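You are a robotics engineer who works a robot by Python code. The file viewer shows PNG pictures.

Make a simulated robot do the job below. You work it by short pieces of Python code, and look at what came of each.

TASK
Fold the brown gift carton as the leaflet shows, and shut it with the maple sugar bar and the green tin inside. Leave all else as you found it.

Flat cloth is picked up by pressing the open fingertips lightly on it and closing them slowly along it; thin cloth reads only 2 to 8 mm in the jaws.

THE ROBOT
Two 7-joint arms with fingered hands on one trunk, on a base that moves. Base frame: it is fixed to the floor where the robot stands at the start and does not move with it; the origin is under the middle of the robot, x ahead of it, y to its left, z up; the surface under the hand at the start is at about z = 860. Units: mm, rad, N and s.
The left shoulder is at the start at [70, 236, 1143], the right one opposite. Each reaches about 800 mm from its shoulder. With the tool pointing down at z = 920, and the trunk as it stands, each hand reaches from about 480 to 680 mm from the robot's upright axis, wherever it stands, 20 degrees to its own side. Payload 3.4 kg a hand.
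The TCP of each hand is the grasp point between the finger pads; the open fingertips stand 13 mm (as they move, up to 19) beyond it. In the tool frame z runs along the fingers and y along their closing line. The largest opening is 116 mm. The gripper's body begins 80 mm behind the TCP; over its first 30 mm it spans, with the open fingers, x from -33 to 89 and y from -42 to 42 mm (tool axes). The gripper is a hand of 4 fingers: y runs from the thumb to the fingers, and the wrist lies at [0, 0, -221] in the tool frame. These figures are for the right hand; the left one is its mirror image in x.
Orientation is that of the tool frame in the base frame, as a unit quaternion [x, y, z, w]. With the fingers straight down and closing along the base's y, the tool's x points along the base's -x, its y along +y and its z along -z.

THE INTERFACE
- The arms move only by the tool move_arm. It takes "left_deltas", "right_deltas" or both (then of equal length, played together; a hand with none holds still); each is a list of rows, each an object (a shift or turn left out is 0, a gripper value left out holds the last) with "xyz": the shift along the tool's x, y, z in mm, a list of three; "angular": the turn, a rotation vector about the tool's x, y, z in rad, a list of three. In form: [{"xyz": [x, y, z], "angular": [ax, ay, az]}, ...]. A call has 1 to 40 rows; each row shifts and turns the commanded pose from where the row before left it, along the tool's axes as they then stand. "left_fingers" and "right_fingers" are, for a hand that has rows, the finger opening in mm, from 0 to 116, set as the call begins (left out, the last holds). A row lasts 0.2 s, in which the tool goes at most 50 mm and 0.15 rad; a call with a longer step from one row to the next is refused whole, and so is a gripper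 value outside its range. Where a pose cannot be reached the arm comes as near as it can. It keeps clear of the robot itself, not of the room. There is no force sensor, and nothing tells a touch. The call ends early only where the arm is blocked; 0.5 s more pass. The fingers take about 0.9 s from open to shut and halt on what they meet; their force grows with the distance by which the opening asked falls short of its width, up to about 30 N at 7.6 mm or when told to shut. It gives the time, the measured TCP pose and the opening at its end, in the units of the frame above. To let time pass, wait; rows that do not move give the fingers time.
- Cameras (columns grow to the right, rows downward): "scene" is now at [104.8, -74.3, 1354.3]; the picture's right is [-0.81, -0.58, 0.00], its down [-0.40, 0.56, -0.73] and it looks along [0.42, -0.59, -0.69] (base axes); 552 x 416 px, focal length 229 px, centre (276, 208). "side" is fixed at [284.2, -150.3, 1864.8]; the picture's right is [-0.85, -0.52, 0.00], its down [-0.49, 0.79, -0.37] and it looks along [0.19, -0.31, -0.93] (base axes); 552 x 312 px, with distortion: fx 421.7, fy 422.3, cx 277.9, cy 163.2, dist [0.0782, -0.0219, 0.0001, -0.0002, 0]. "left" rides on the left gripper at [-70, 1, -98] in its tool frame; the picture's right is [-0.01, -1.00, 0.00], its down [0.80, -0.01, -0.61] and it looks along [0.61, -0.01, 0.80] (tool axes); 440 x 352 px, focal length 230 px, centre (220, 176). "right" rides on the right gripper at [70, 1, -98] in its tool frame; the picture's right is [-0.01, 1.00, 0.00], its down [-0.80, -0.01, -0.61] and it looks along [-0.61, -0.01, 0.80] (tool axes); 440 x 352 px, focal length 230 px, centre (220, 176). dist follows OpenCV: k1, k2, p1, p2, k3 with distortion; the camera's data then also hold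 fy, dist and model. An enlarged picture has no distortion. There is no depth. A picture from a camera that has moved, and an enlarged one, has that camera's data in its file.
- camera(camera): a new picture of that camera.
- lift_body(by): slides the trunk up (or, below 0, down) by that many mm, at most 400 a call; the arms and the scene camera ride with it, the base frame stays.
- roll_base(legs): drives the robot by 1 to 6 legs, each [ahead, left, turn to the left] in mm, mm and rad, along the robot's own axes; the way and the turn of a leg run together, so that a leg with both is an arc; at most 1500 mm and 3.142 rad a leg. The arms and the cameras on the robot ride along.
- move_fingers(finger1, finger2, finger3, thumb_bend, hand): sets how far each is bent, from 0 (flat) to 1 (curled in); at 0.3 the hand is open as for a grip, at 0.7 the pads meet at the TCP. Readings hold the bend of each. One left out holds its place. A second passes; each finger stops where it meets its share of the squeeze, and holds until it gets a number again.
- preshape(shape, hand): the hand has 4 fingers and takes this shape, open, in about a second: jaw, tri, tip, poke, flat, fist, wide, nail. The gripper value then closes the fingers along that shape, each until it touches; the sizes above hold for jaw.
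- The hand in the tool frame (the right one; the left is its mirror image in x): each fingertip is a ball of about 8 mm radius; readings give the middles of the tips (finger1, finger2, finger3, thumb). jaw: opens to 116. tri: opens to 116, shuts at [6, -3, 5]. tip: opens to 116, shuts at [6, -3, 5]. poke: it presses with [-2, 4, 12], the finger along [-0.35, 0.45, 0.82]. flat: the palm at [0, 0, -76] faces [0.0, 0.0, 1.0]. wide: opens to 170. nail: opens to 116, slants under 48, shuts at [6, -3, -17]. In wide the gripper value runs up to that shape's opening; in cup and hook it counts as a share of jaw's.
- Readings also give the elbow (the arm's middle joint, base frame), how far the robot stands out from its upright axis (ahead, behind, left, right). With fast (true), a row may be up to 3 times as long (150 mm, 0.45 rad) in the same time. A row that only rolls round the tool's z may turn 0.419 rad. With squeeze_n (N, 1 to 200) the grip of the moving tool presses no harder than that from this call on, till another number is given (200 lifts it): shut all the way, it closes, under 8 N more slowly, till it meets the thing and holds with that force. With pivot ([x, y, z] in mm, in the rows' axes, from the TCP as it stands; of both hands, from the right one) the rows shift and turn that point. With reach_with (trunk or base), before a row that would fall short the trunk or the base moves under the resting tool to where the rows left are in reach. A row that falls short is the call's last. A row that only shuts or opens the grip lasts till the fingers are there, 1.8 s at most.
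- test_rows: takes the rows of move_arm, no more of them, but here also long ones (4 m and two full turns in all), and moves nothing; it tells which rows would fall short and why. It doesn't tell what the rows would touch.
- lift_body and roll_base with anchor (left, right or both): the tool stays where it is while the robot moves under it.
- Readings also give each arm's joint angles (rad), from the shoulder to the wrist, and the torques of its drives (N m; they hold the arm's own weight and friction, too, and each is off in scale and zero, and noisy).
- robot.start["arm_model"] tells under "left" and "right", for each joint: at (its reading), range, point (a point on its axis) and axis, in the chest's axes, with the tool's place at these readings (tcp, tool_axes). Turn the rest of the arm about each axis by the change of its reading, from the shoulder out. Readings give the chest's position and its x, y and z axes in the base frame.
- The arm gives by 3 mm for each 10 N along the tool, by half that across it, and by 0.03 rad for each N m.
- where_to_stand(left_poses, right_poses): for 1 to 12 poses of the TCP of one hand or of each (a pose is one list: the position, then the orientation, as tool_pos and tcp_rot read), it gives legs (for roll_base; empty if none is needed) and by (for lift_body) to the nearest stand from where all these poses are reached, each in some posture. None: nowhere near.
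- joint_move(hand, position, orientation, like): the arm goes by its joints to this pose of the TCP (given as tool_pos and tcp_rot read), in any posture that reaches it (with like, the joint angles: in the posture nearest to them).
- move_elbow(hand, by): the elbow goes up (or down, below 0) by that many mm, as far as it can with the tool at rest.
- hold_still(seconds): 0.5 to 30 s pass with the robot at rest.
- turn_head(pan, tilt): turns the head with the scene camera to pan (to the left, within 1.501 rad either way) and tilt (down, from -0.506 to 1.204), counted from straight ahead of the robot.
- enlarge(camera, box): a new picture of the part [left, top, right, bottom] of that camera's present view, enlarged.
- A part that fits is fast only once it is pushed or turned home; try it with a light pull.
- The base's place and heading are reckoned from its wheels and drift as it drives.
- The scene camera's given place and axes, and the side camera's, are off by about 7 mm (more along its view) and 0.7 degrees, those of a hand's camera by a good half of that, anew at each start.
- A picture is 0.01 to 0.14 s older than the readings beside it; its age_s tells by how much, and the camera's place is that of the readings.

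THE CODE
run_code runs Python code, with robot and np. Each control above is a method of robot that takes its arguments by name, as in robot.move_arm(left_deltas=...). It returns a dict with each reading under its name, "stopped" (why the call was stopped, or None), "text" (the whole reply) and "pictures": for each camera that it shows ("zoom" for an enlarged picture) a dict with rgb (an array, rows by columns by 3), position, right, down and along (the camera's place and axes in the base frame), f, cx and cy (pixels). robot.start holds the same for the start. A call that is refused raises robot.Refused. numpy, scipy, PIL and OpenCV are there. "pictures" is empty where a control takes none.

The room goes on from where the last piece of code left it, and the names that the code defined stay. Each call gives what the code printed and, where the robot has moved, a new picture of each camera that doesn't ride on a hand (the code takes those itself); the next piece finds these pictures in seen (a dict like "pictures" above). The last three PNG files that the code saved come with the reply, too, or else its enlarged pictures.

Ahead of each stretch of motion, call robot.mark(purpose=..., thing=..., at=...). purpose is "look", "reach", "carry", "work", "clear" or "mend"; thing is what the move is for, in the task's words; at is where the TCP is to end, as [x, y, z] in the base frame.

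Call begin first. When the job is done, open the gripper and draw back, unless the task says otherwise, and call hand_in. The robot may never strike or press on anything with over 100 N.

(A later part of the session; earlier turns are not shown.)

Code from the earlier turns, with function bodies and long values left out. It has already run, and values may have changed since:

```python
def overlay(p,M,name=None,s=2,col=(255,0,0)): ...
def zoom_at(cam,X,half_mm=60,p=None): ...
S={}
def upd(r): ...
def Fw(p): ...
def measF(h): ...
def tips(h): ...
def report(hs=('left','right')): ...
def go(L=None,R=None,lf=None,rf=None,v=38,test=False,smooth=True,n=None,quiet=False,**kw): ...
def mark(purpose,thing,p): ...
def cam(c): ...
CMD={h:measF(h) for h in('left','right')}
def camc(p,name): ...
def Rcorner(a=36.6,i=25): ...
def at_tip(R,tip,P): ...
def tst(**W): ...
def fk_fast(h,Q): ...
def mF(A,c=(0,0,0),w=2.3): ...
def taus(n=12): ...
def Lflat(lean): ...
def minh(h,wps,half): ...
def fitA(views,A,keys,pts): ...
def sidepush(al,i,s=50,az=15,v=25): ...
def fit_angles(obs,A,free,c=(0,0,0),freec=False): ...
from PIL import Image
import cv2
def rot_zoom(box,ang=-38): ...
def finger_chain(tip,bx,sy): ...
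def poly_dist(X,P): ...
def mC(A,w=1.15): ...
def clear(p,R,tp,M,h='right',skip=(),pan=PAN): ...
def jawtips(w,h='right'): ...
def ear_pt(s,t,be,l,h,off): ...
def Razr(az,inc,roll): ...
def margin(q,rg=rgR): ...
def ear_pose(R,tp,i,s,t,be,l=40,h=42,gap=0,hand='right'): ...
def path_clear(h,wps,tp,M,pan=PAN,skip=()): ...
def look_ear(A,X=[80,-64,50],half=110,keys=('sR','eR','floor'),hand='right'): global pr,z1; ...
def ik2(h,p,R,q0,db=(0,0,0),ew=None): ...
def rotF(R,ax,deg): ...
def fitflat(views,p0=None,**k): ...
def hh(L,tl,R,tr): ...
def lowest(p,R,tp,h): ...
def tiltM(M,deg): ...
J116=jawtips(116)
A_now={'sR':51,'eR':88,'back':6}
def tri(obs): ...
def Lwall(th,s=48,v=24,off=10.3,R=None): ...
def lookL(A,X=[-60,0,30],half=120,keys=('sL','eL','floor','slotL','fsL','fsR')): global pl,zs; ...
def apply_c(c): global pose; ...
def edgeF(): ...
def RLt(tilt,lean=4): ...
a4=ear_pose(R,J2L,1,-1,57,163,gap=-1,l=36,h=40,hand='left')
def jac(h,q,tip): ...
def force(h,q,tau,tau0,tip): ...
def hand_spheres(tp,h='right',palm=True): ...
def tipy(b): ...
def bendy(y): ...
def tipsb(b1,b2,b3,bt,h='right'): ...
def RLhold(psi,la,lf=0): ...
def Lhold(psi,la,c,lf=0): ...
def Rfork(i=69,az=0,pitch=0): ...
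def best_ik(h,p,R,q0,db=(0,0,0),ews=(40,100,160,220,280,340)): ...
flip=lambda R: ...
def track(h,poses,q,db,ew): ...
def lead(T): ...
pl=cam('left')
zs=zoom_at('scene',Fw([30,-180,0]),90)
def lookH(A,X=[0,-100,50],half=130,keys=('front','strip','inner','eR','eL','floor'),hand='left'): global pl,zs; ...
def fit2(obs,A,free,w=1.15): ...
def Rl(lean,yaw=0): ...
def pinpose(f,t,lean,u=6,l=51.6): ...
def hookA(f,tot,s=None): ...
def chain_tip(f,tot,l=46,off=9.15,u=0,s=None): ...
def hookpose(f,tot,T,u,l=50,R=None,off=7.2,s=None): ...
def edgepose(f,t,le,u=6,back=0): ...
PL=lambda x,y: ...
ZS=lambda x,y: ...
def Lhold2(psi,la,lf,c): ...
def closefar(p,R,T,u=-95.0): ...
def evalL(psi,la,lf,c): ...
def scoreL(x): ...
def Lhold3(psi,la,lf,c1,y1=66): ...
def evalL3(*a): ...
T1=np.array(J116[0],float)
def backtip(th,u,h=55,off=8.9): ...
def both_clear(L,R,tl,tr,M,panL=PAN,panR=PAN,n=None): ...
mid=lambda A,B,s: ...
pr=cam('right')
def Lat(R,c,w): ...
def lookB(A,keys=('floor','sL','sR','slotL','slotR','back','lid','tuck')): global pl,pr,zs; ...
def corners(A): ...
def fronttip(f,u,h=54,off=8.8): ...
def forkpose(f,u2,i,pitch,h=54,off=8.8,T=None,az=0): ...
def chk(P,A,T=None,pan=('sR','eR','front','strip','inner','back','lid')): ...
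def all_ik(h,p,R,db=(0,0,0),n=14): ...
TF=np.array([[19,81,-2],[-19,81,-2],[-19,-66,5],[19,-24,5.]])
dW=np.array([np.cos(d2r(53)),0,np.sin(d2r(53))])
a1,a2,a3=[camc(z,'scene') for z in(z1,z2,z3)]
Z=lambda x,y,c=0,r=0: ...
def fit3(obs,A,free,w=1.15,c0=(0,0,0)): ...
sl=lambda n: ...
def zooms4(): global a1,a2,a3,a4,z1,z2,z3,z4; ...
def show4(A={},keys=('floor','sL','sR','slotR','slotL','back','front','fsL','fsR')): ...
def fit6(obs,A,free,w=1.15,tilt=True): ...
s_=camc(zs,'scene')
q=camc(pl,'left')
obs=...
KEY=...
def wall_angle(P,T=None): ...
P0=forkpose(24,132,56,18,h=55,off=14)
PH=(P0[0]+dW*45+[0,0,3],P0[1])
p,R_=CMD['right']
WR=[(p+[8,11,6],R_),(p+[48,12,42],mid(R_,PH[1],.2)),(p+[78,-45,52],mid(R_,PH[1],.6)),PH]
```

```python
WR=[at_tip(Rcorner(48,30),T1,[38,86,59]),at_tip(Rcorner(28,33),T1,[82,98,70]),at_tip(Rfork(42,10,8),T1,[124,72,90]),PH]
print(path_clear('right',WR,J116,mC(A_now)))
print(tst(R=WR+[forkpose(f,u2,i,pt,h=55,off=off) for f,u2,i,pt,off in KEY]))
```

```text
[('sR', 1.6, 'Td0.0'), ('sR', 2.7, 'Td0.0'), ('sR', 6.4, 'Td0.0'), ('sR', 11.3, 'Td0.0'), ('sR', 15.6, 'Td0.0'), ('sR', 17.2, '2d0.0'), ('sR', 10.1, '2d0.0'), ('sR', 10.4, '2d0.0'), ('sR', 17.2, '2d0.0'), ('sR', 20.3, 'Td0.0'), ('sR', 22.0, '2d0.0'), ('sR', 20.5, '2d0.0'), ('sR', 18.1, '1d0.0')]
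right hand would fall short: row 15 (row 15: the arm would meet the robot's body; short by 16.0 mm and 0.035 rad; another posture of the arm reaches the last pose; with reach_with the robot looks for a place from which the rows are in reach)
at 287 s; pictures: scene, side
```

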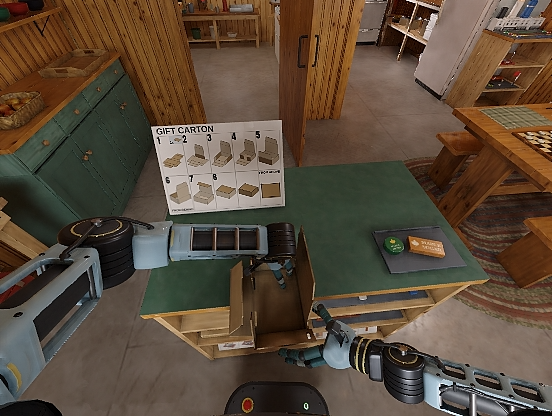

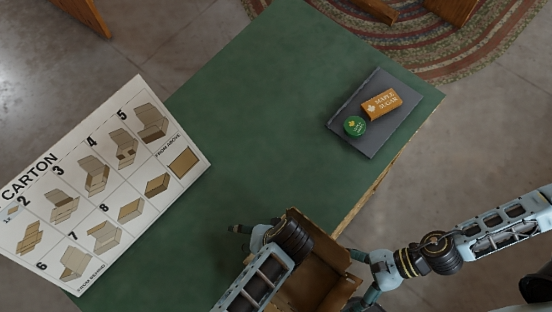

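```python
for i0,pt0 in[(56,14),(62,18),(62,15),(66,15),(62,12)]:
    K=[(24,132,i0,pt0,14),(24,120,i0,pt0,14),(24,108,i0,pt0,12),(33,101,i0,pt0-1,9.5),(45,96,i0+1,12,8.8),(55,95,max(i0+1,62),10,8.8),(70,95,67,7,8.8),(82,95,69,5,8.8),(90,95,70,4,8.8)]
    P0=forkpose(24,132,i0,pt0,h=55,off=14); PH=(P0[0]+np.array([18,0,36]),P0[1])
    WR=[at_tip(Rcorner(50,30),T1,[40,86,59]),at_tip(Rcorner(30,34),T1,[82,98,72]),at_tip(Rfork(45,12,6),T1,[124,72,92]),PH]
    print(i0,pt0,tst(R=WR+[forkpose(f,u2,i,pt,h=55,off=off) for f,u2,i,pt,off in K])[:130])
    for f,u2,i,pt,off in K[:5]:
        P=forkpose(f,u2,i,pt,h=55,off=off); t=wall_angle(P); print('   ',f,u2,'wall',t,end=' '); chk(P,{'front':f,'sR':t})
```

```text
56 14 every row is in reach
    24 132 wall 50 {'sR': (5.6, '1d0.7'), 'eR': (7.8, '1p0.2'), 'front': (6.9, 'Td0.0'), 'strip': (10.8, 'Td0.1'), 'inner': (14.8, 'Td0.1')} hh 121.5 [[100.0, -22.0, 42.0], [132.0, -17.0, 21.0], [128.0, -158.0, -20.0], [97.0, -123.0, 11.0]]
    24 120 wall 50 {'sR': (2.9, '2d0.7'), 'eR': (1.2, '1p0.2'), 'front': (1.6, 'Td0.3'), 'strip': (3.2, 'Td0.3'), 'inner': (8.7, 'Td0.3')} hh 110.0 [[88.0, -22.0, 42.0], [120.0, -17.0, 21.0], [116.0, -158.0, -20.0], [85.0, -123.0, 11.0]]
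    24 108 wall 61.0 {'sR': (-0.7, '2d0.0'), 'eR': (0.9, '1p0.2'), 'front': (-0.6, 'Td0.3'), 'strip': (-0.6, 'Td0.3'), 'inner': (5.5, 'Td0.3')} hh 98.2 [[76.0, -22.0, 44.0], [108.0, -16.0, 23.0], [104.0, -158.0, -18.0], [73.0, -122.0, 13.0]]
    33 101 wall 79.0 {'sR': (-0.5, '2d0.0'), 'eR': (12.3, '1p0.2'), 'front': (-1.4, 'Td0.3'), 'strip': (-1.4, 'Td0.3'), 'inner': (4.7, 'Td0.3')} hh 90.0 [[69.0, -17.0, 52.0], [101.0, -12.0, 32.0], [97.0, -154.0, -7.0], [66.0, -118.0, 23.0]]
    45 96 wall 88.0 {'sR': (-0.8, '2d0.0'), 'eR': (24.3, '1p0.2'), 'front': (-0.3, 'Td0.0'), 'strip': (0.0, 'Td0.3'), 'inner': (5.5, '1p0.2')} hh 83.5 [[64.0, -11.0, 61.0], [96.0, -6.0, 41.0], [92.0, -149.0, 5.0], [60.0, -112.0, 34.0]]
62 18 right hand would fall short: row 13 (row 13: the arm would meet the robot's body; short by 18.0 mm and 0.105 rad; another posture 
    24 132 wall 50 {'sR': (4.5, '2d0.4'), 'eR': (6.4, '1d0.9'), 'front': (6.2, 'Td0.1'), 'strip': (9.4, 'Td0.1'), 'inner': (13.7, 'Td0.1')} hh 113.8 [[98.0, -25.0, 49.0], [132.0, -19.0, 32.0], [129.0, -157.0, -19.0], [95.0, -123.0, 11.0]]
    24 120 wall 54.0 {'sR': (-1.0, '2d0.6'), 'eR': (2.5, '1d1.0'), 'front': (1.8, 'Td0.3'), 'strip': (2.5, 'Td0.3'), 'inner': (8.4, 'Td0.3')} hh 103.7 [[86.0, -25.0, 49.0], [120.0, -19.0, 32.0], [117.0, -157.0, -19.0], [83.0, -123.0, 11.0]]
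    24 108 wall 69.0 {'sR': (-0.6, '2d0.0'), 'eR': (4.6, '1d1.0'), 'front': (-0.1, 'Td0.3'), 'strip': (-0.1, 'Td0.3'), 'inner': (6.0, 'Td0.3')} hh 93.7 [[74.0, -24.0, 51.0], [108.0, -19.0, 34.0], [105.0, -156.0, -17.0], [71.0, -122.0, 13.0]]
    33 101 wall 82.0 {'sR': (-0.4, '2d0.0'), 'eR': (15.9, '1d0.9'), 'front': (-0.9, 'Td0.3'), 'strip': (-0.9, 'Td0.3'), 'inner': (5.2, 'Td0.3')} hh 86.4 [[67.0, -20.0, 60.0], [101.0, -14.0, 43.0], [98.0, -153.0, -6.0], [64.0, -118.0, 23.0]]
    45 96 wall 88.0 {'sR': (-1.0, '2d0.0'), 'front': (-0.4, 'Td0.1'), 'strip': (-0.2, 'Td0.3'), 'inner': (5.2, '1p0.2')} hh 74.3 [[62.0, -11.0, 62.0], [96.0, -7.0, 45.0], [93.0, -150.0, 8.0], [59.0, -112.0, 34.0]]
62 15 right hand would fall short: row 13 (row 13: the arm would meet the robot's body; short by 11.0 mm and 0.052 rad; another posture 
    24 132 wall 50 {'sR': (7.1, '2d0.6'), 'eR': (6.4, '1p0.2'), 'front': (6.0, 'Td0.1'), 'strip': (9.2, 'Td0.1'), 'inner': (13.5, 'Td0.1')} hh 110.4 [[98.0, -23.0, 44.0], [132.0, -18.0, 27.0], [129.0, -159.0, -17.0], [95.0, -123.0, 11.0]]
    24 120 wall 52.0 {'sR': (-1.0, '2d0.7'), 'eR': (0.4, '1p0.2'), 'front': (1.2, 'Td0.3'), 'strip': (1.9, 'Td0.3'), 'inner': (7.8, 'Td0.3')} hh 100.1 [[86.0, -23.0, 44.0], [120.0, -18.0, 27.0], [117.0, -159.0, -17.0], [83.0, -123.0, 11.0]]
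    24 108 wall 66.0 {'sR': (-0.4, '2d0.0'), 'eR': (2.1, '1p0.2'), 'front': (-0.7, 'Td0.3'), 'strip': (-0.7, 'Td0.3'), 'inner': (5.4, 'Td0.3')} hh 89.8 [[74.0, -22.0, 46.0], [108.0, -18.0, 28.0], [105.0, -158.0, -16.0], [71.0, -122.0, 13.0]]
    33 101 wall 80.0 {'sR': (-0.9, '2d0.0'), 'eR': (14.2, '1p0.2'), 'front': (-1.5, 'Td0.3'), 'strip': (-1.5, 'Td0.3'), 'inner': (4.6, 'Td0.3')} hh 82.7 [[67.0, -18.0, 55.0], [101.0, -13.0, 37.0], [98.0, -155.0, -4.0], [64.0, -118.0, 23.0]]
    45 96 wall 88.0 {'sR': (-1.0, '2d0.0'), 'front': (-0.4, 'Td0.1'), 'strip': (-0.2, 'Td0.3'), 'inner': (5.2, '1p0.2')} hh 74.3 [[62.0, -11.0, 62.0], [96.0, -7.0, 45.0], [93.0, -150.0, 8.0], [59.0, -112.0, 34.0]]
66 15 right hand would fall short: row 13 (row 13: the arm would meet the robot's body; short by 17.0 mm and 0.087 rad; another posture 
    24 132 wall 50 {'sR': (4.5, '2d0.6'), 'eR': (5.0, '1p0.2'), 'front': (5.2, 'Td0.3'), 'strip': (8.4, 'Td0.1'), 'inner': (12.6, 'Td0.3')} hh 101.8 [[97.0, -23.0, 44.0], [132.0, -19.0, 29.0], [129.0, -159.0, -15.0], [94.0, -123.0, 11.0]]
    24 120 wall 55.0 {'sR': (-0.8, '2d0.7'), 'eR': (0.5, '1p0.2'), 'front': (1.0, 'Td0.3'), 'strip': (1.3, 'Td0.3'), 'inner': (7.3, 'Td0.3')} hh 91.7 [[85.0, -23.0, 44.0], [120.0, -19.0, 29.0], [117.0, -159.0, -15.0], [82.0, -123.0, 11.0]]
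    24 108 wall 67.0 {'sR': (-0.8, '2d0.0'), 'eR': (2.2, '1p0.2'), 'front': (-1.0, 'Td0.3'), 'strip': (-1.0, 'Td0.3'), 'inner': (5.1, 'Td0.3')} hh 81.7 [[73.0, -22.0, 46.0], [108.0, -18.0, 31.0], [105.0, -159.0, -13.0], [70.0, -122.0, 13.0]]
    33 101 wall 81.0 {'sR': (-0.7, '2d0.0'), 'eR': (15.1, '1p0.2'), 'front': (-1.7, 'Td0.3'), 'strip': (-1.7, 'Td0.3'), 'inner': (4.4, 'Td0.3')} hh 74.7 [[66.0, -18.0, 55.0], [101.0, -14.0, 40.0], [98.0, -155.0, -2.0], [63.0, -118.0, 23.0]]
    45 96 wall 88.0 {'sR': (-1.1, '2d0.0'), 'front': (-0.5, 'Td0.1'), 'strip': (-0.3, 'Td0.3'), 'inner': (5.7, 'Td0.1')} hh 66.3 [[61.0, -11.0, 62.0], [96.0, -8.0, 47.0], [93.0, -150.0, 11.0], [58.0, -112.0, 34.0]]
62 12 right hand would fall short: row 15 (row 15: the arm would meet the robot's body; short by 10.0 mm and 0.017 rad; another posture 
    24 132 wall 50 {'sR': (5.6, '1d0.0'), 'eR': (5.3, '1p0.2'), 'front': (5.7, 'Td0.1'), 'strip': (9.1, 'Td0.1'), 'inner': (13.2, 'Td0.1')} hh 107.3 [[98.0, -21.0, 39.0], [132.0, -18.0, 21.0], [129.0, -160.0, -15.0], [95.0, -123.0, 11.0]]
    24 120 wall 50.0 {'sR': (-0.9, '2d0.9'), 'eR': (-0.2, '1p0.2'), 'front': (0.6, 'Td0.3'), 'strip': (1.4, 'Td0.3'), 'inner': (7.2, 'Td0.3')} hh 96.6 [[86.0, -21.0, 39.0], [120.0, -18.0, 21.0], [117.0, -160.0, -15.0], [83.0, -123.0, 11.0]]
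    24 108 wall 61.0 {'sR': (-0.7, '2d0.0'), 'eR': (0.5, '1p0.2'), 'front': (-1.4, 'Td0.3'), 'strip': (-1.4, 'Td0.3'), 'inner': (4.7, 'Td0.3')} hh 86.1 [[74.0, -21.0, 40.0], [108.0, -17.0, 23.0], [105.0, -159.0, -14.0], [71.0, -122.0, 13.0]]
    33 101 wall 79.0 {'sR': (-0.5, '2d0.0'), 'eR': (12.7, '1p0.2'), 'front': (-2.1, 'Td0.3'), 'strip': (-2.1, 'Td0.3'), 'inner': (4.0, 'Td0.3')} hh 79.2 [[67.0, -16.0, 49.0], [101.0, -13.0, 32.0], [98.0, -156.0, -2.0], [64.0, -118.0, 23.0]]
    45 96 wall 88.0 {'sR': (-1.0, '2d0.0'), 'front': (-0.4, 'Td0.1'), 'strip': (-0.2, 'Td0.3'), 'inner': (5.2, '1p0.2')} hh 74.3 [[62.0, -11.0, 62.0], [96.0, -7.0, 45.0], [93.0, -150.0, 8.0], [59.0, -112.0, 34.0]]
at 287 s; pictures: scene, side
```

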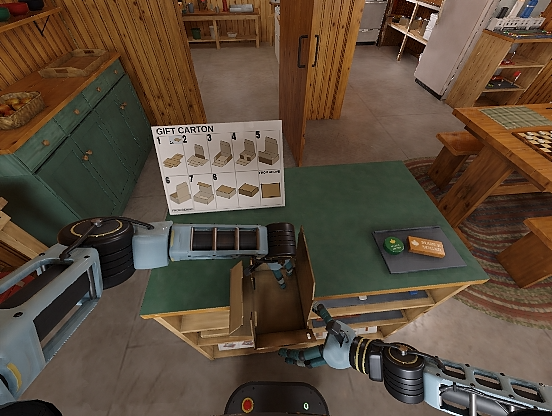

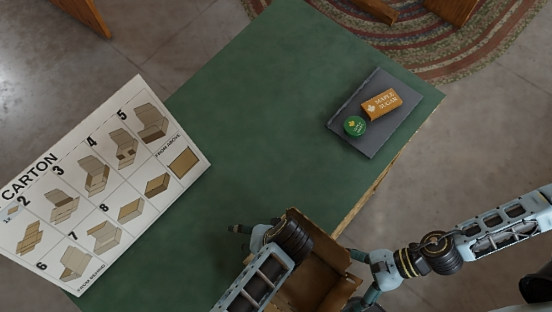

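```python
P0=forkpose(24,132,56,14,h=55,off=14,az=2); PH=(P0[0]+np.array([18,0,36]),P0[1])
WR=[at_tip(Rcorner(50,30),T1,[40,86,59]),at_tip(Rcorner(30,34),T1,[82,98,72]),at_tip(Rfork(45,12,6),T1,[124,72,92]),PH]
mark('clear','gift carton back wall',WR[0][0])
r=go(R=WR[:1],n=2,squeeze_n=18); report(['left'])
lookB({},keys=('floor','back','lid','tuck','slotL','slotR')); zooms4(); show4(keys=())
```

```text
t 287.5 2 rows
right pos [99.6 53.8 45.1] err [ 0.2 -0.3  0.1] rot [0.04 0.23 0.27] w 115.1 bend [0.3, 0.3, 0.3, 0.31] elbow [358. 430. 301.]
   tips [[40.9, 84.5, 59.2], [51.9, 99.6, 26.4], [153.0, 15.4, 26.2], [142.0, 2.1, 57.8]]
   q [-0.211, 1.075, -1.023, 2.21, -0.672, -0.209, 2.625] tau [1.61, 4.5, 1.64, 5.02, -0.24, 0.45, -0.04]
left pos [-106.6   -6.7   35.2] err [-2.3 -2.2  4.1] rot [ 0.5  -1.44 -0.16] w 72.2 bend [0.12, 0.3, 0.29, 0.74] elbow [  20. -278.  329.]
   tips [[-31.5, 19.4, 8.1], [-65.7, 43.6, 11.0], [-170.0, -25.4, 56.5], [-103.4, -25.5, 31.3]]
   q [1.108, 0.264, -1.709, 1.567, -2.4, 1.391, 2.147] tau [3.88, -1.44, 2.87, 0.92, 0.38, -0.47, 0.08]
at 288 s; pictures: scene, side, a.png, b.png
```

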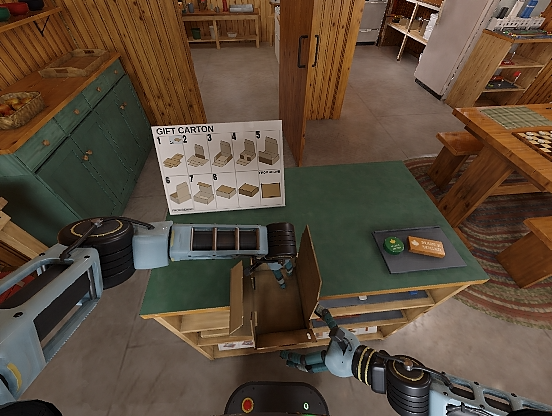

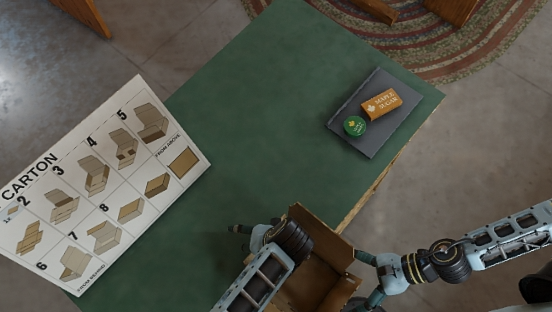

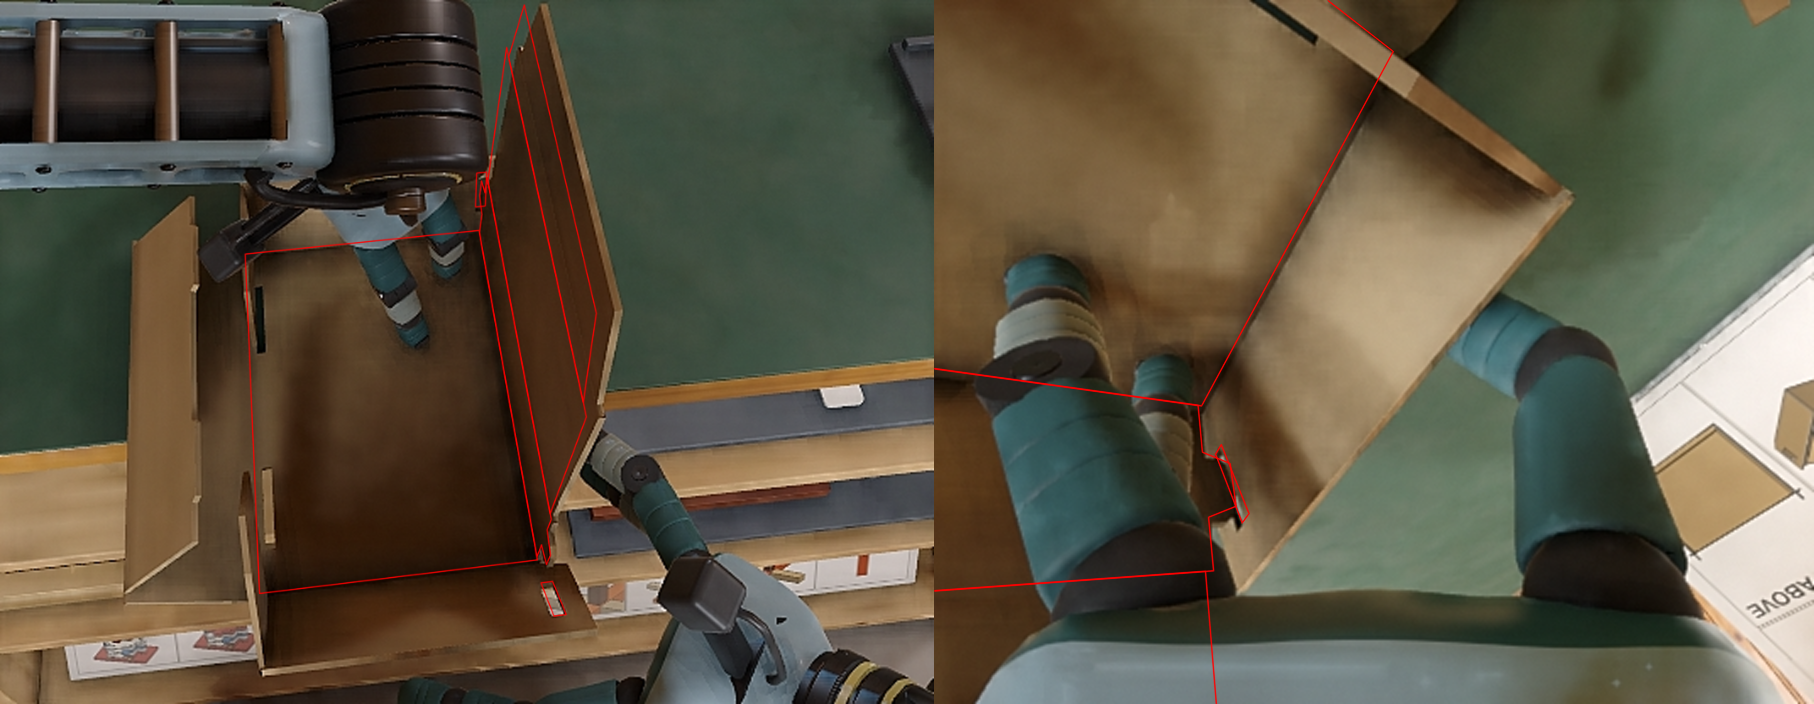

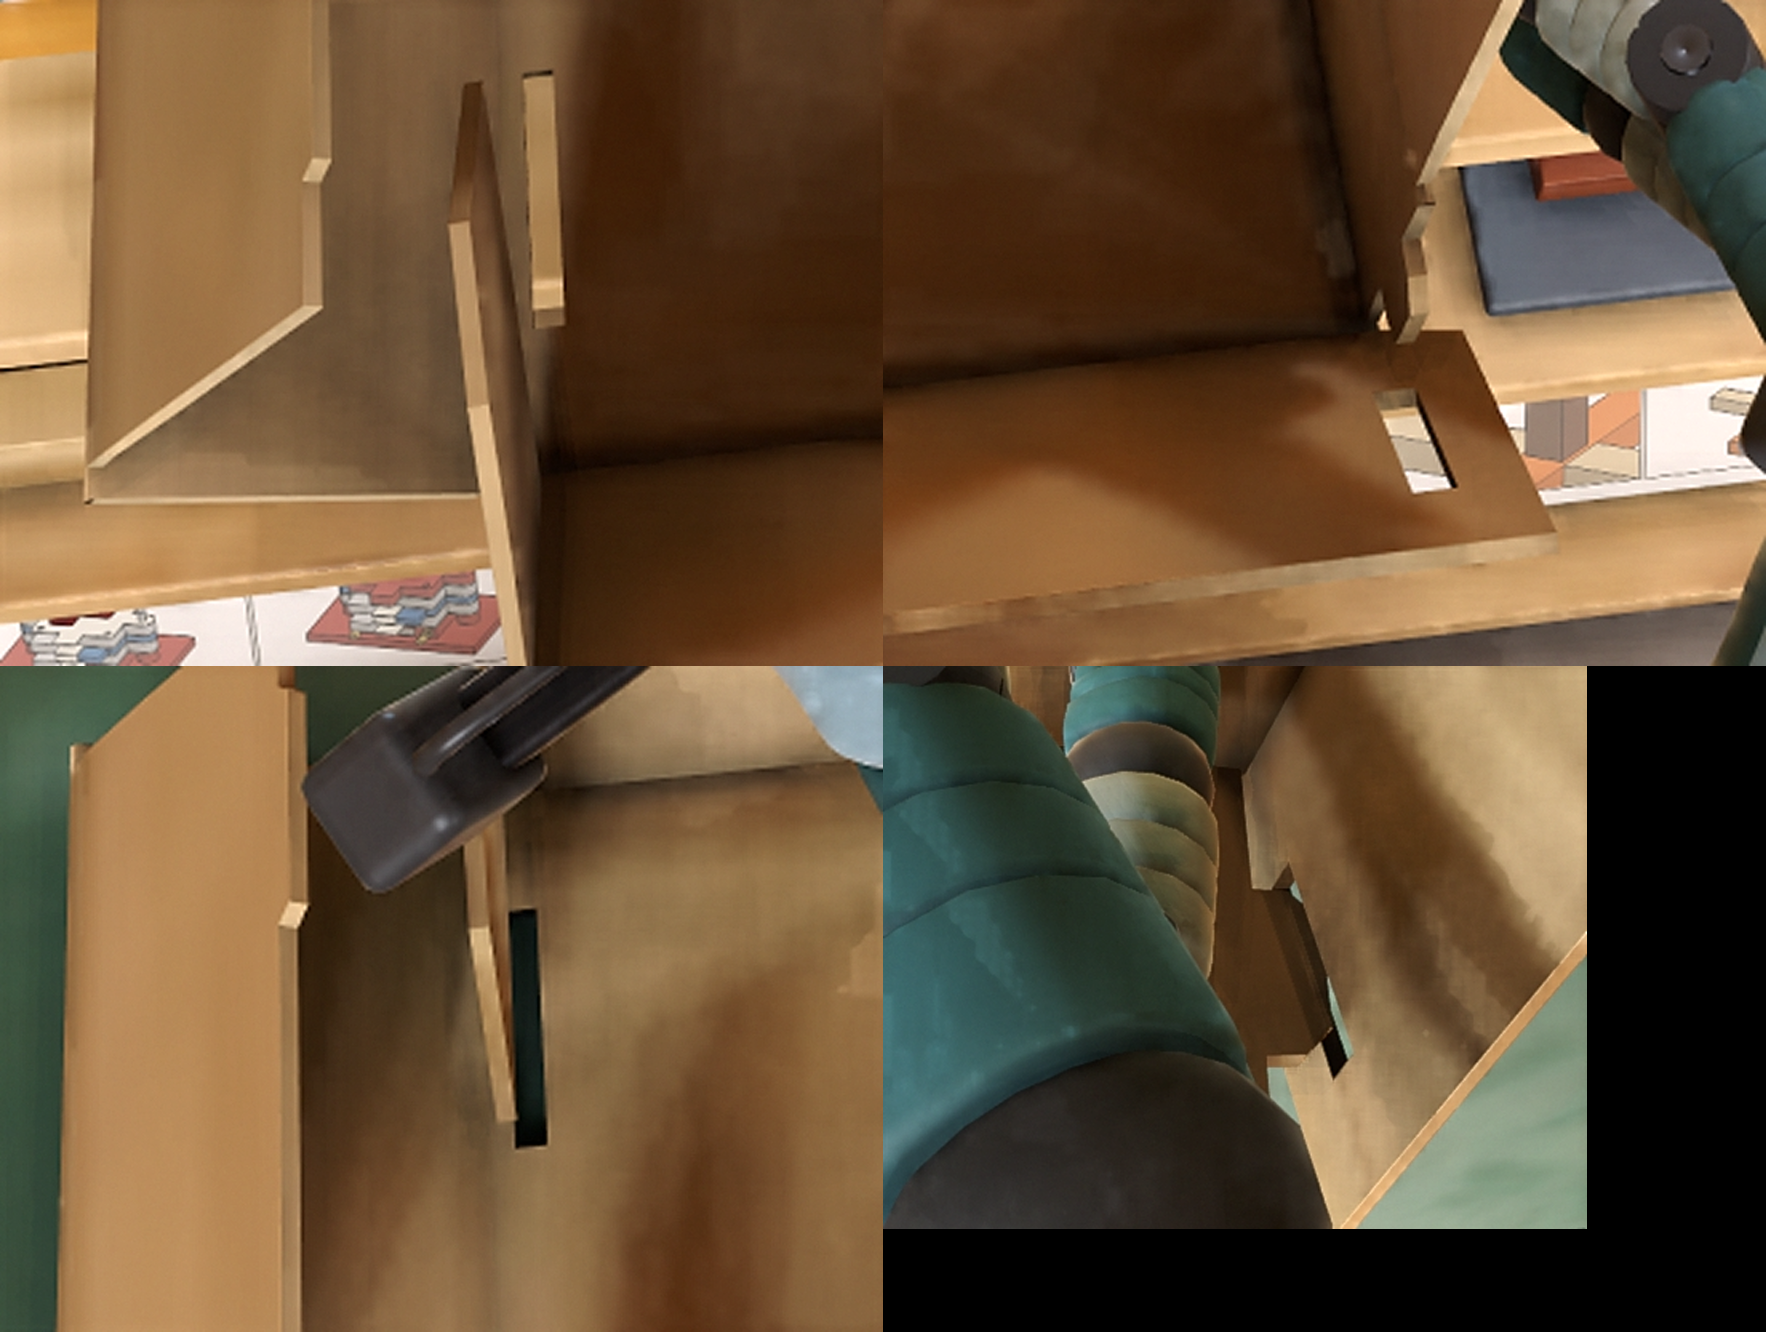

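```python
A_now.update(back=87.5)
print(tst(R=WR[1:]+[P0]))
mark('reach','gift carton right side wall and front wall',PH[0])
r=go(R=WR[1:],v=32)
r=upd(robot.move_fingers(finger1=.13,finger2=.13,thumb_bend=.6,hand='right')); report(); print(S['right_fingertips'])
def lookF(A={},keys=('floor','sR','eR','eL','front','strip','inner','back','slotR'),X=(30,-30,40),half=150):
    global zs,pl,pr
    zs=zoom_at('scene',Fw(X),half); pl=cam('left'); pr=cam('right'); M=mF({**A_now,**A},w=1.15); M={k:M[k] for k in keys}
    Image.fromarray(np.hstack([cv2.resize(overlay(camc(zs,'scene'),M),(934,704)),overlay(camc(pr,'right'),M)])).save('a.png')
lookF()
```

```text
every row is in reach
t 292.3 15 rows
right pos [134.8 -96.3  46.4] err [-1.2  1.   0. ] rot [0.29 0.26 0.04] w 115.1 bend [0.3, 0.3, 0.3, 0.31] elbow [375. 143. 193.]
   tips [[114.5, -34.5, 70.0], [145.0, -28.4, 48.2], [149.3, -155.9, 15.9], [120.0, -161.9, 35.9]]
   q [-0.269, -0.096, -1.34, 1.745, -0.925, -1.672, 2.519] tau [-0.14, -5.8, -1.98, 5.14, -0.48, 0.2, -0.05]
left pos [-106.5   -6.8   35.9] err [-2.2 -2.2  4.8] rot [ 0.68 -1.39 -0.04] w 72.3 bend [0.11, 0.3, 0.29, 0.74] elbow [  18. -276.  328.]
   tips [[-30.1, 21.0, 9.3], [-65.7, 43.7, 11.8], [-169.9, -25.7, 57.2], [-102.2, -24.3, 32.3]]
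   q [1.107, 0.262, -1.71, 1.562, -2.402, 1.389, 2.15] tau [3.81, -1.17, 2.45, 0.35, 0.44, -0.02, -0.01]
right pos [134.7 -96.3  46.3] err [-1.3  1.1 -0.1] rot [0.29 0.26 0.04] w 88.9 bend [0.14, 0.13, 0.3, 0.6] elbow [375. 143. 193.]
   tips [[118.6, -21.4, 79.0], [149.6, -14.4, 58.7], [149.2, -155.8, 15.8], [117.8, -121.0, 45.8]]
   q [-0.269, -0.096, -1.34, 1.744, -0.925, -1.672, 2.519] tau [-0.61, -5.99, -2.28, 5.05, -0.52, 0.16, -0.03]
[[18.4, 81.1, -3.4], [-19.3, 81.8, -3.2], [-18.5, -65.7, 5.4], [17.8, -23.5, 5.3]]
at 294 s; pictures: scene, side, a.png
```

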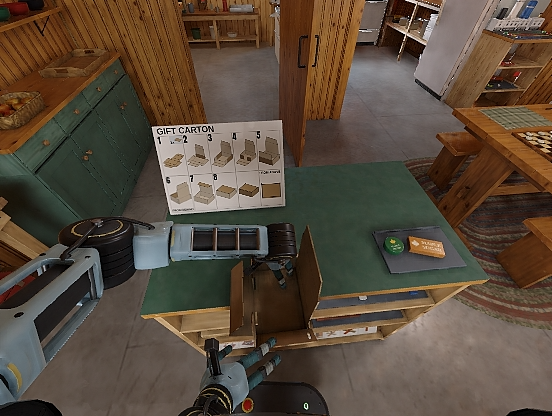

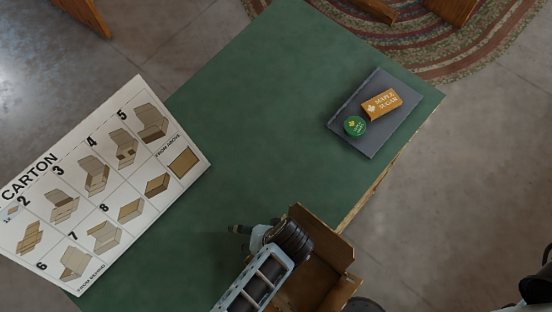

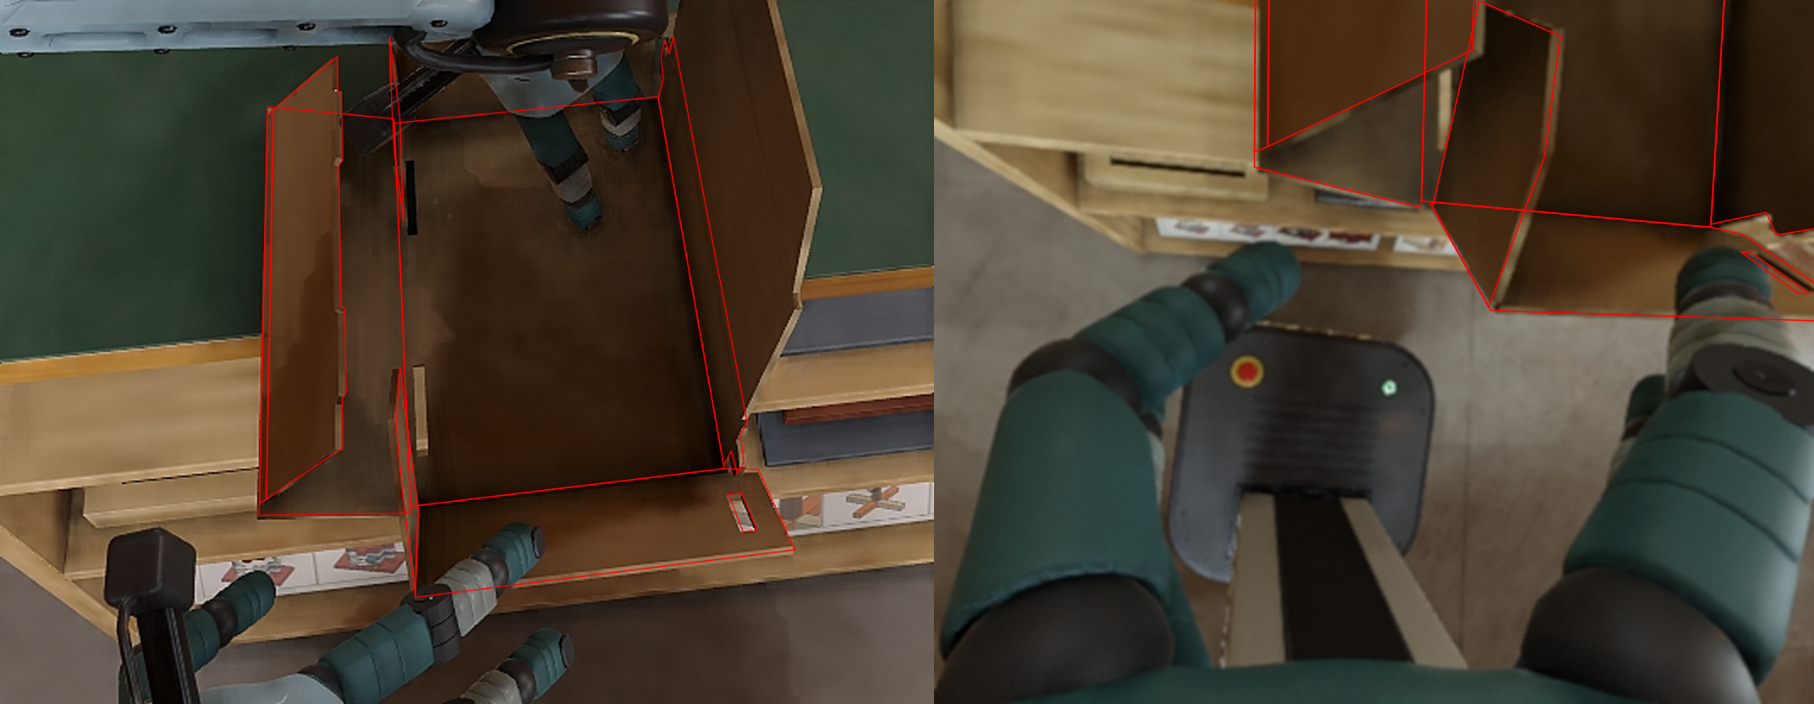

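```python
TF=np.array(S['right_fingertips']); LL=measF('left'); tL=np.array(S['left_fingertips'])
K=[(24,131,56,14,14,2),(24,119,56,14,13.5,1.5),(25,107,56,14,11.5,1),(33,101,56,13,9.5,0),(45,96,57,12,8.8,0),(55,94.5,61,10,8.8,0),(70,94.5,66,7,8.8,0),(82,94.5,69,5,8.8,0),(90,94.5,70,4,8.8,0)]
KP=[forkpose(f,u2,i,pt,h=55,off=off,az=az) for f,u2,i,pt,off,az in K]
for k,P in zip(K,KP):
    t=wall_angle(P); print(k[:2],'wall',t,end=' '); chk(P,{'front':k[0],'sR':t})
print(tst(R=KP))
mark('work','gift carton right side wall',KP[2][0])
r=go(R=KP[:3],v=14); report(['left'])
lookF({'sR':62,'front':26})
```

```text
(24, 131) wall 50 {'sR': (7.5, '1d0.6'), 'eR': (11.3, '1p0.2'), 'front': (8.4, 'Td0.0'), 'strip': (12.8, 'Td0.1'), 'inner': (16.5, 'Td0.1')} hh 120.8 [[100.0, -23.0, 43.0], [131.0, -16.0, 23.0], [131.0, -158.0, -19.0], [99.0, -123.0, 11.0]]
(24, 119) wall 50 {'sR': (0.5, '2d0.7'), 'eR': (4.9, '1p0.2'), 'front': (1.4, 'Td0.3'), 'strip': (3.6, 'Td0.3'), 'inner': (8.7, 'Td0.3')} hh 109.2 [[88.0, -23.0, 44.0], [119.0, -16.0, 24.0], [117.0, -158.0, -19.0], [86.0, -123.0, 11.0]]
(25, 107) wall 66.0 {'sR': (-0.5, '2d0.0'), 'eR': (6.7, '1p0.2'), 'front': (-1.0, 'Td0.3'), 'strip': (-1.0, 'Td0.3'), 'inner': (5.1, 'Td0.3')} hh 97.4 [[76.0, -22.0, 47.0], [107.0, -16.0, 26.0], [104.0, -157.0, -16.0], [73.0, -122.0, 14.0]]
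(33, 101) wall 79.0 {'sR': (-0.9, '2d0.0'), 'eR': (15.7, '1p0.2'), 'front': (-1.5, 'Td0.3'), 'strip': (-1.5, 'Td0.3'), 'inner': (4.6, 'Td0.3')} hh 90.4 [[70.0, -18.0, 54.0], [101.0, -13.0, 33.0], [96.0, -155.0, -6.0], [65.0, -118.0, 23.0]]
(45, 96) wall 88.0 {'sR': (-0.9, '2d0.0'), 'front': (-0.3, 'Td0.0'), 'strip': (-0.0, 'Td0.3'), 'inner': (5.9, 'Td0.1')} hh 83.9 [[64.0, -11.0, 63.0], [96.0, -6.0, 43.0], [91.0, -149.0, 6.0], [60.0, -112.0, 34.0]]
(55, 94.5) wall 90.0 {'sR': (-0.9, '2d0.0'), 'front': (-0.3, 'Td0.0'), 'strip': (1.1, 'Td0.1'), 'inner': (6.6, 'Td0.1')} hh 74.7 [[62.0, -4.0, 67.0], [94.0, -0.0, 49.0], [90.0, -144.0, 16.0], [58.0, -106.0, 41.0]]
(70, 94.5) wall 90.0 {'sR': (-0.9, '2d0.0'), 'eR': (19.9, 'Td0.0'), 'front': (-0.3, 'Td0.0'), 'strip': (2.3, 'Td0.1'), 'inner': (7.8, 'Td0.1')} hh 63.1 [[60.0, 9.0, 71.0], [94.0, 11.0, 55.0], [90.0, -134.0, 30.0], [57.0, -94.0, 50.0]]
(82, 94.5) wall 90.0 {'sR': (-0.9, '2d0.0'), 'eR': (9.2, 'Td0.0'), 'front': (-0.3, 'Td0.0'), 'strip': (3.3, 'Td0.1'), 'inner': (7.9, 'Td0.0')} hh 57.4 [[59.0, 20.0, 72.0], [94.0, 22.0, 58.0], [91.0, -124.0, 38.0], [57.0, -83.0, 54.0]]
(90, 94.5) wall 90.0 {'sR': (-0.9, '2d0.0'), 'eR': (1.6, 'Td0.0'), 'front': (-0.3, 'Td0.0'), 'strip': (3.9, 'Td0.0'), 'inner': (7.9, 'Td0.0')} hh 49.5 [[59.0, 28.0, 72.0], [94.0, 30.0, 59.0], [91.0, -117.0, 41.0], [57.0, -76.0, 56.0]]
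every row is in reach
t 296.4 8 rows
right pos [ 90.8 -97.1  13.2] err [ 0.2  0.1 -1.1] rot [ 0.15  0.04 -0.27] w 89.0 bend [0.14, 0.11, 0.3, 0.6] elbow [318. 148. 187.]
   tips [[76.5, -21.8, 45.7], [108.3, -14.2, 26.3], [104.0, -157.0, -17.2], [73.4, -121.4, 12.8]]
   q [-0.059, -0.106, -1.346, 1.6, -0.717, -1.656, 2.635] tau [2.12, -5.44, -0.87, 5.37, -0.66, 0.06, -0.15]
left pos [-106.4   -6.8   36. ] err [-2.1 -2.2  4.9] rot [ 0.59 -1.32  0.08] w 72.3 bend [0.11, 0.3, 0.29, 0.74] elbow [  18. -279.  329.]
   tips [[-30.1, 21.1, 9.2], [-65.8, 43.7, 11.8], [-169.7, -25.8, 57.4], [-102.1, -24.2, 32.4]]
   q [1.107, 0.262, -1.709, 1.566, -2.402, 1.391, 2.152] tau [4.15, -1.01, 2.48, 0.05, 0.5, 0.07, 0.02]
at 296 s; pictures: scene, side, a.png
```

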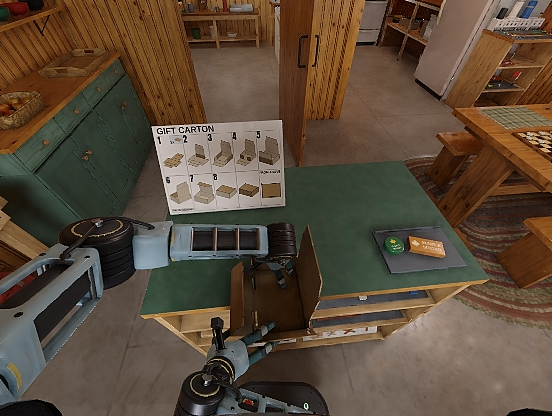

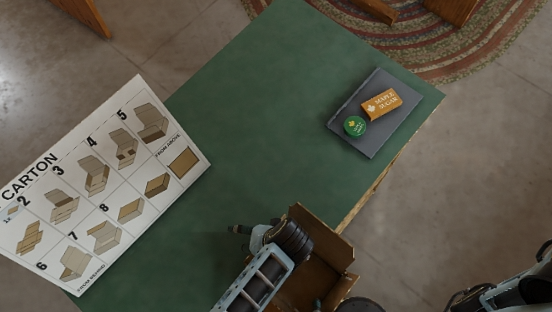

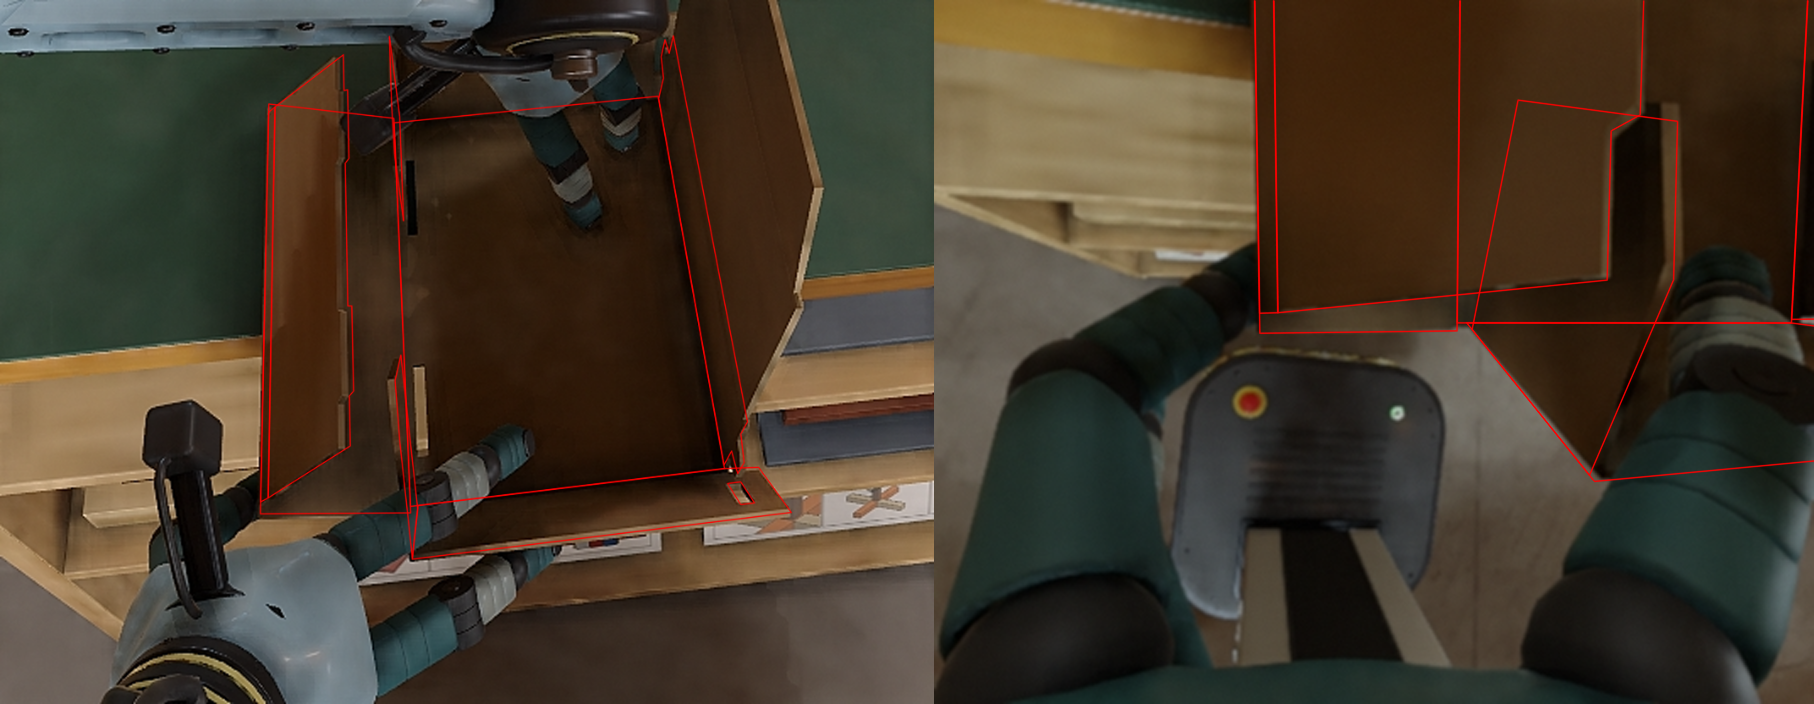

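```python
mark('work','gift carton right side wall',KP[4][0])
r=go(R=KP[3:5],v=7); report(['left'])
lookF({'sR':86,'front':45}); zooms4(); show4(keys=())
```

```text
t 298.0 6 rows
right pos [ 80.7 -89.8  32.9] err [ 2.7 -1.9 -0.6] rot [ 0.28  0.5  -0.21] w 89.5 bend [0.14, 0.1, 0.3, 0.6] elbow [319. 152. 184.]
   tips [[67.7, -13.2, 62.9], [99.2, -6.6, 44.5], [92.8, -150.9, 4.6], [63.8, -114.2, 32.5]]
   q [-0.054, -0.087, -1.306, 1.693, -0.696, -1.681, 2.592] tau [2.67, -5.56, -0.12, 5.79, -1.29, 0.05, -0.31]
left pos [-106.3   -6.8   36. ] err [-2.  -2.2  4.9] rot [ 0.74 -1.27  0.04] w 72.3 bend [0.11, 0.3, 0.29, 0.74] elbow [  19. -279.  328.]
   tips [[-30.0, 21.2, 9.2], [-65.7, 43.8, 11.9], [-169.6, -25.8, 57.4], [-102.0, -24.2, 32.3]]
   q [1.107, 0.262, -1.709, 1.566, -2.403, 1.391, 2.154] tau [4.04, -0.8, 2.38, 0.12, 0.49, 0.23, 0.0]
at 298 s; pictures: scene, side, a.png, b.png
```

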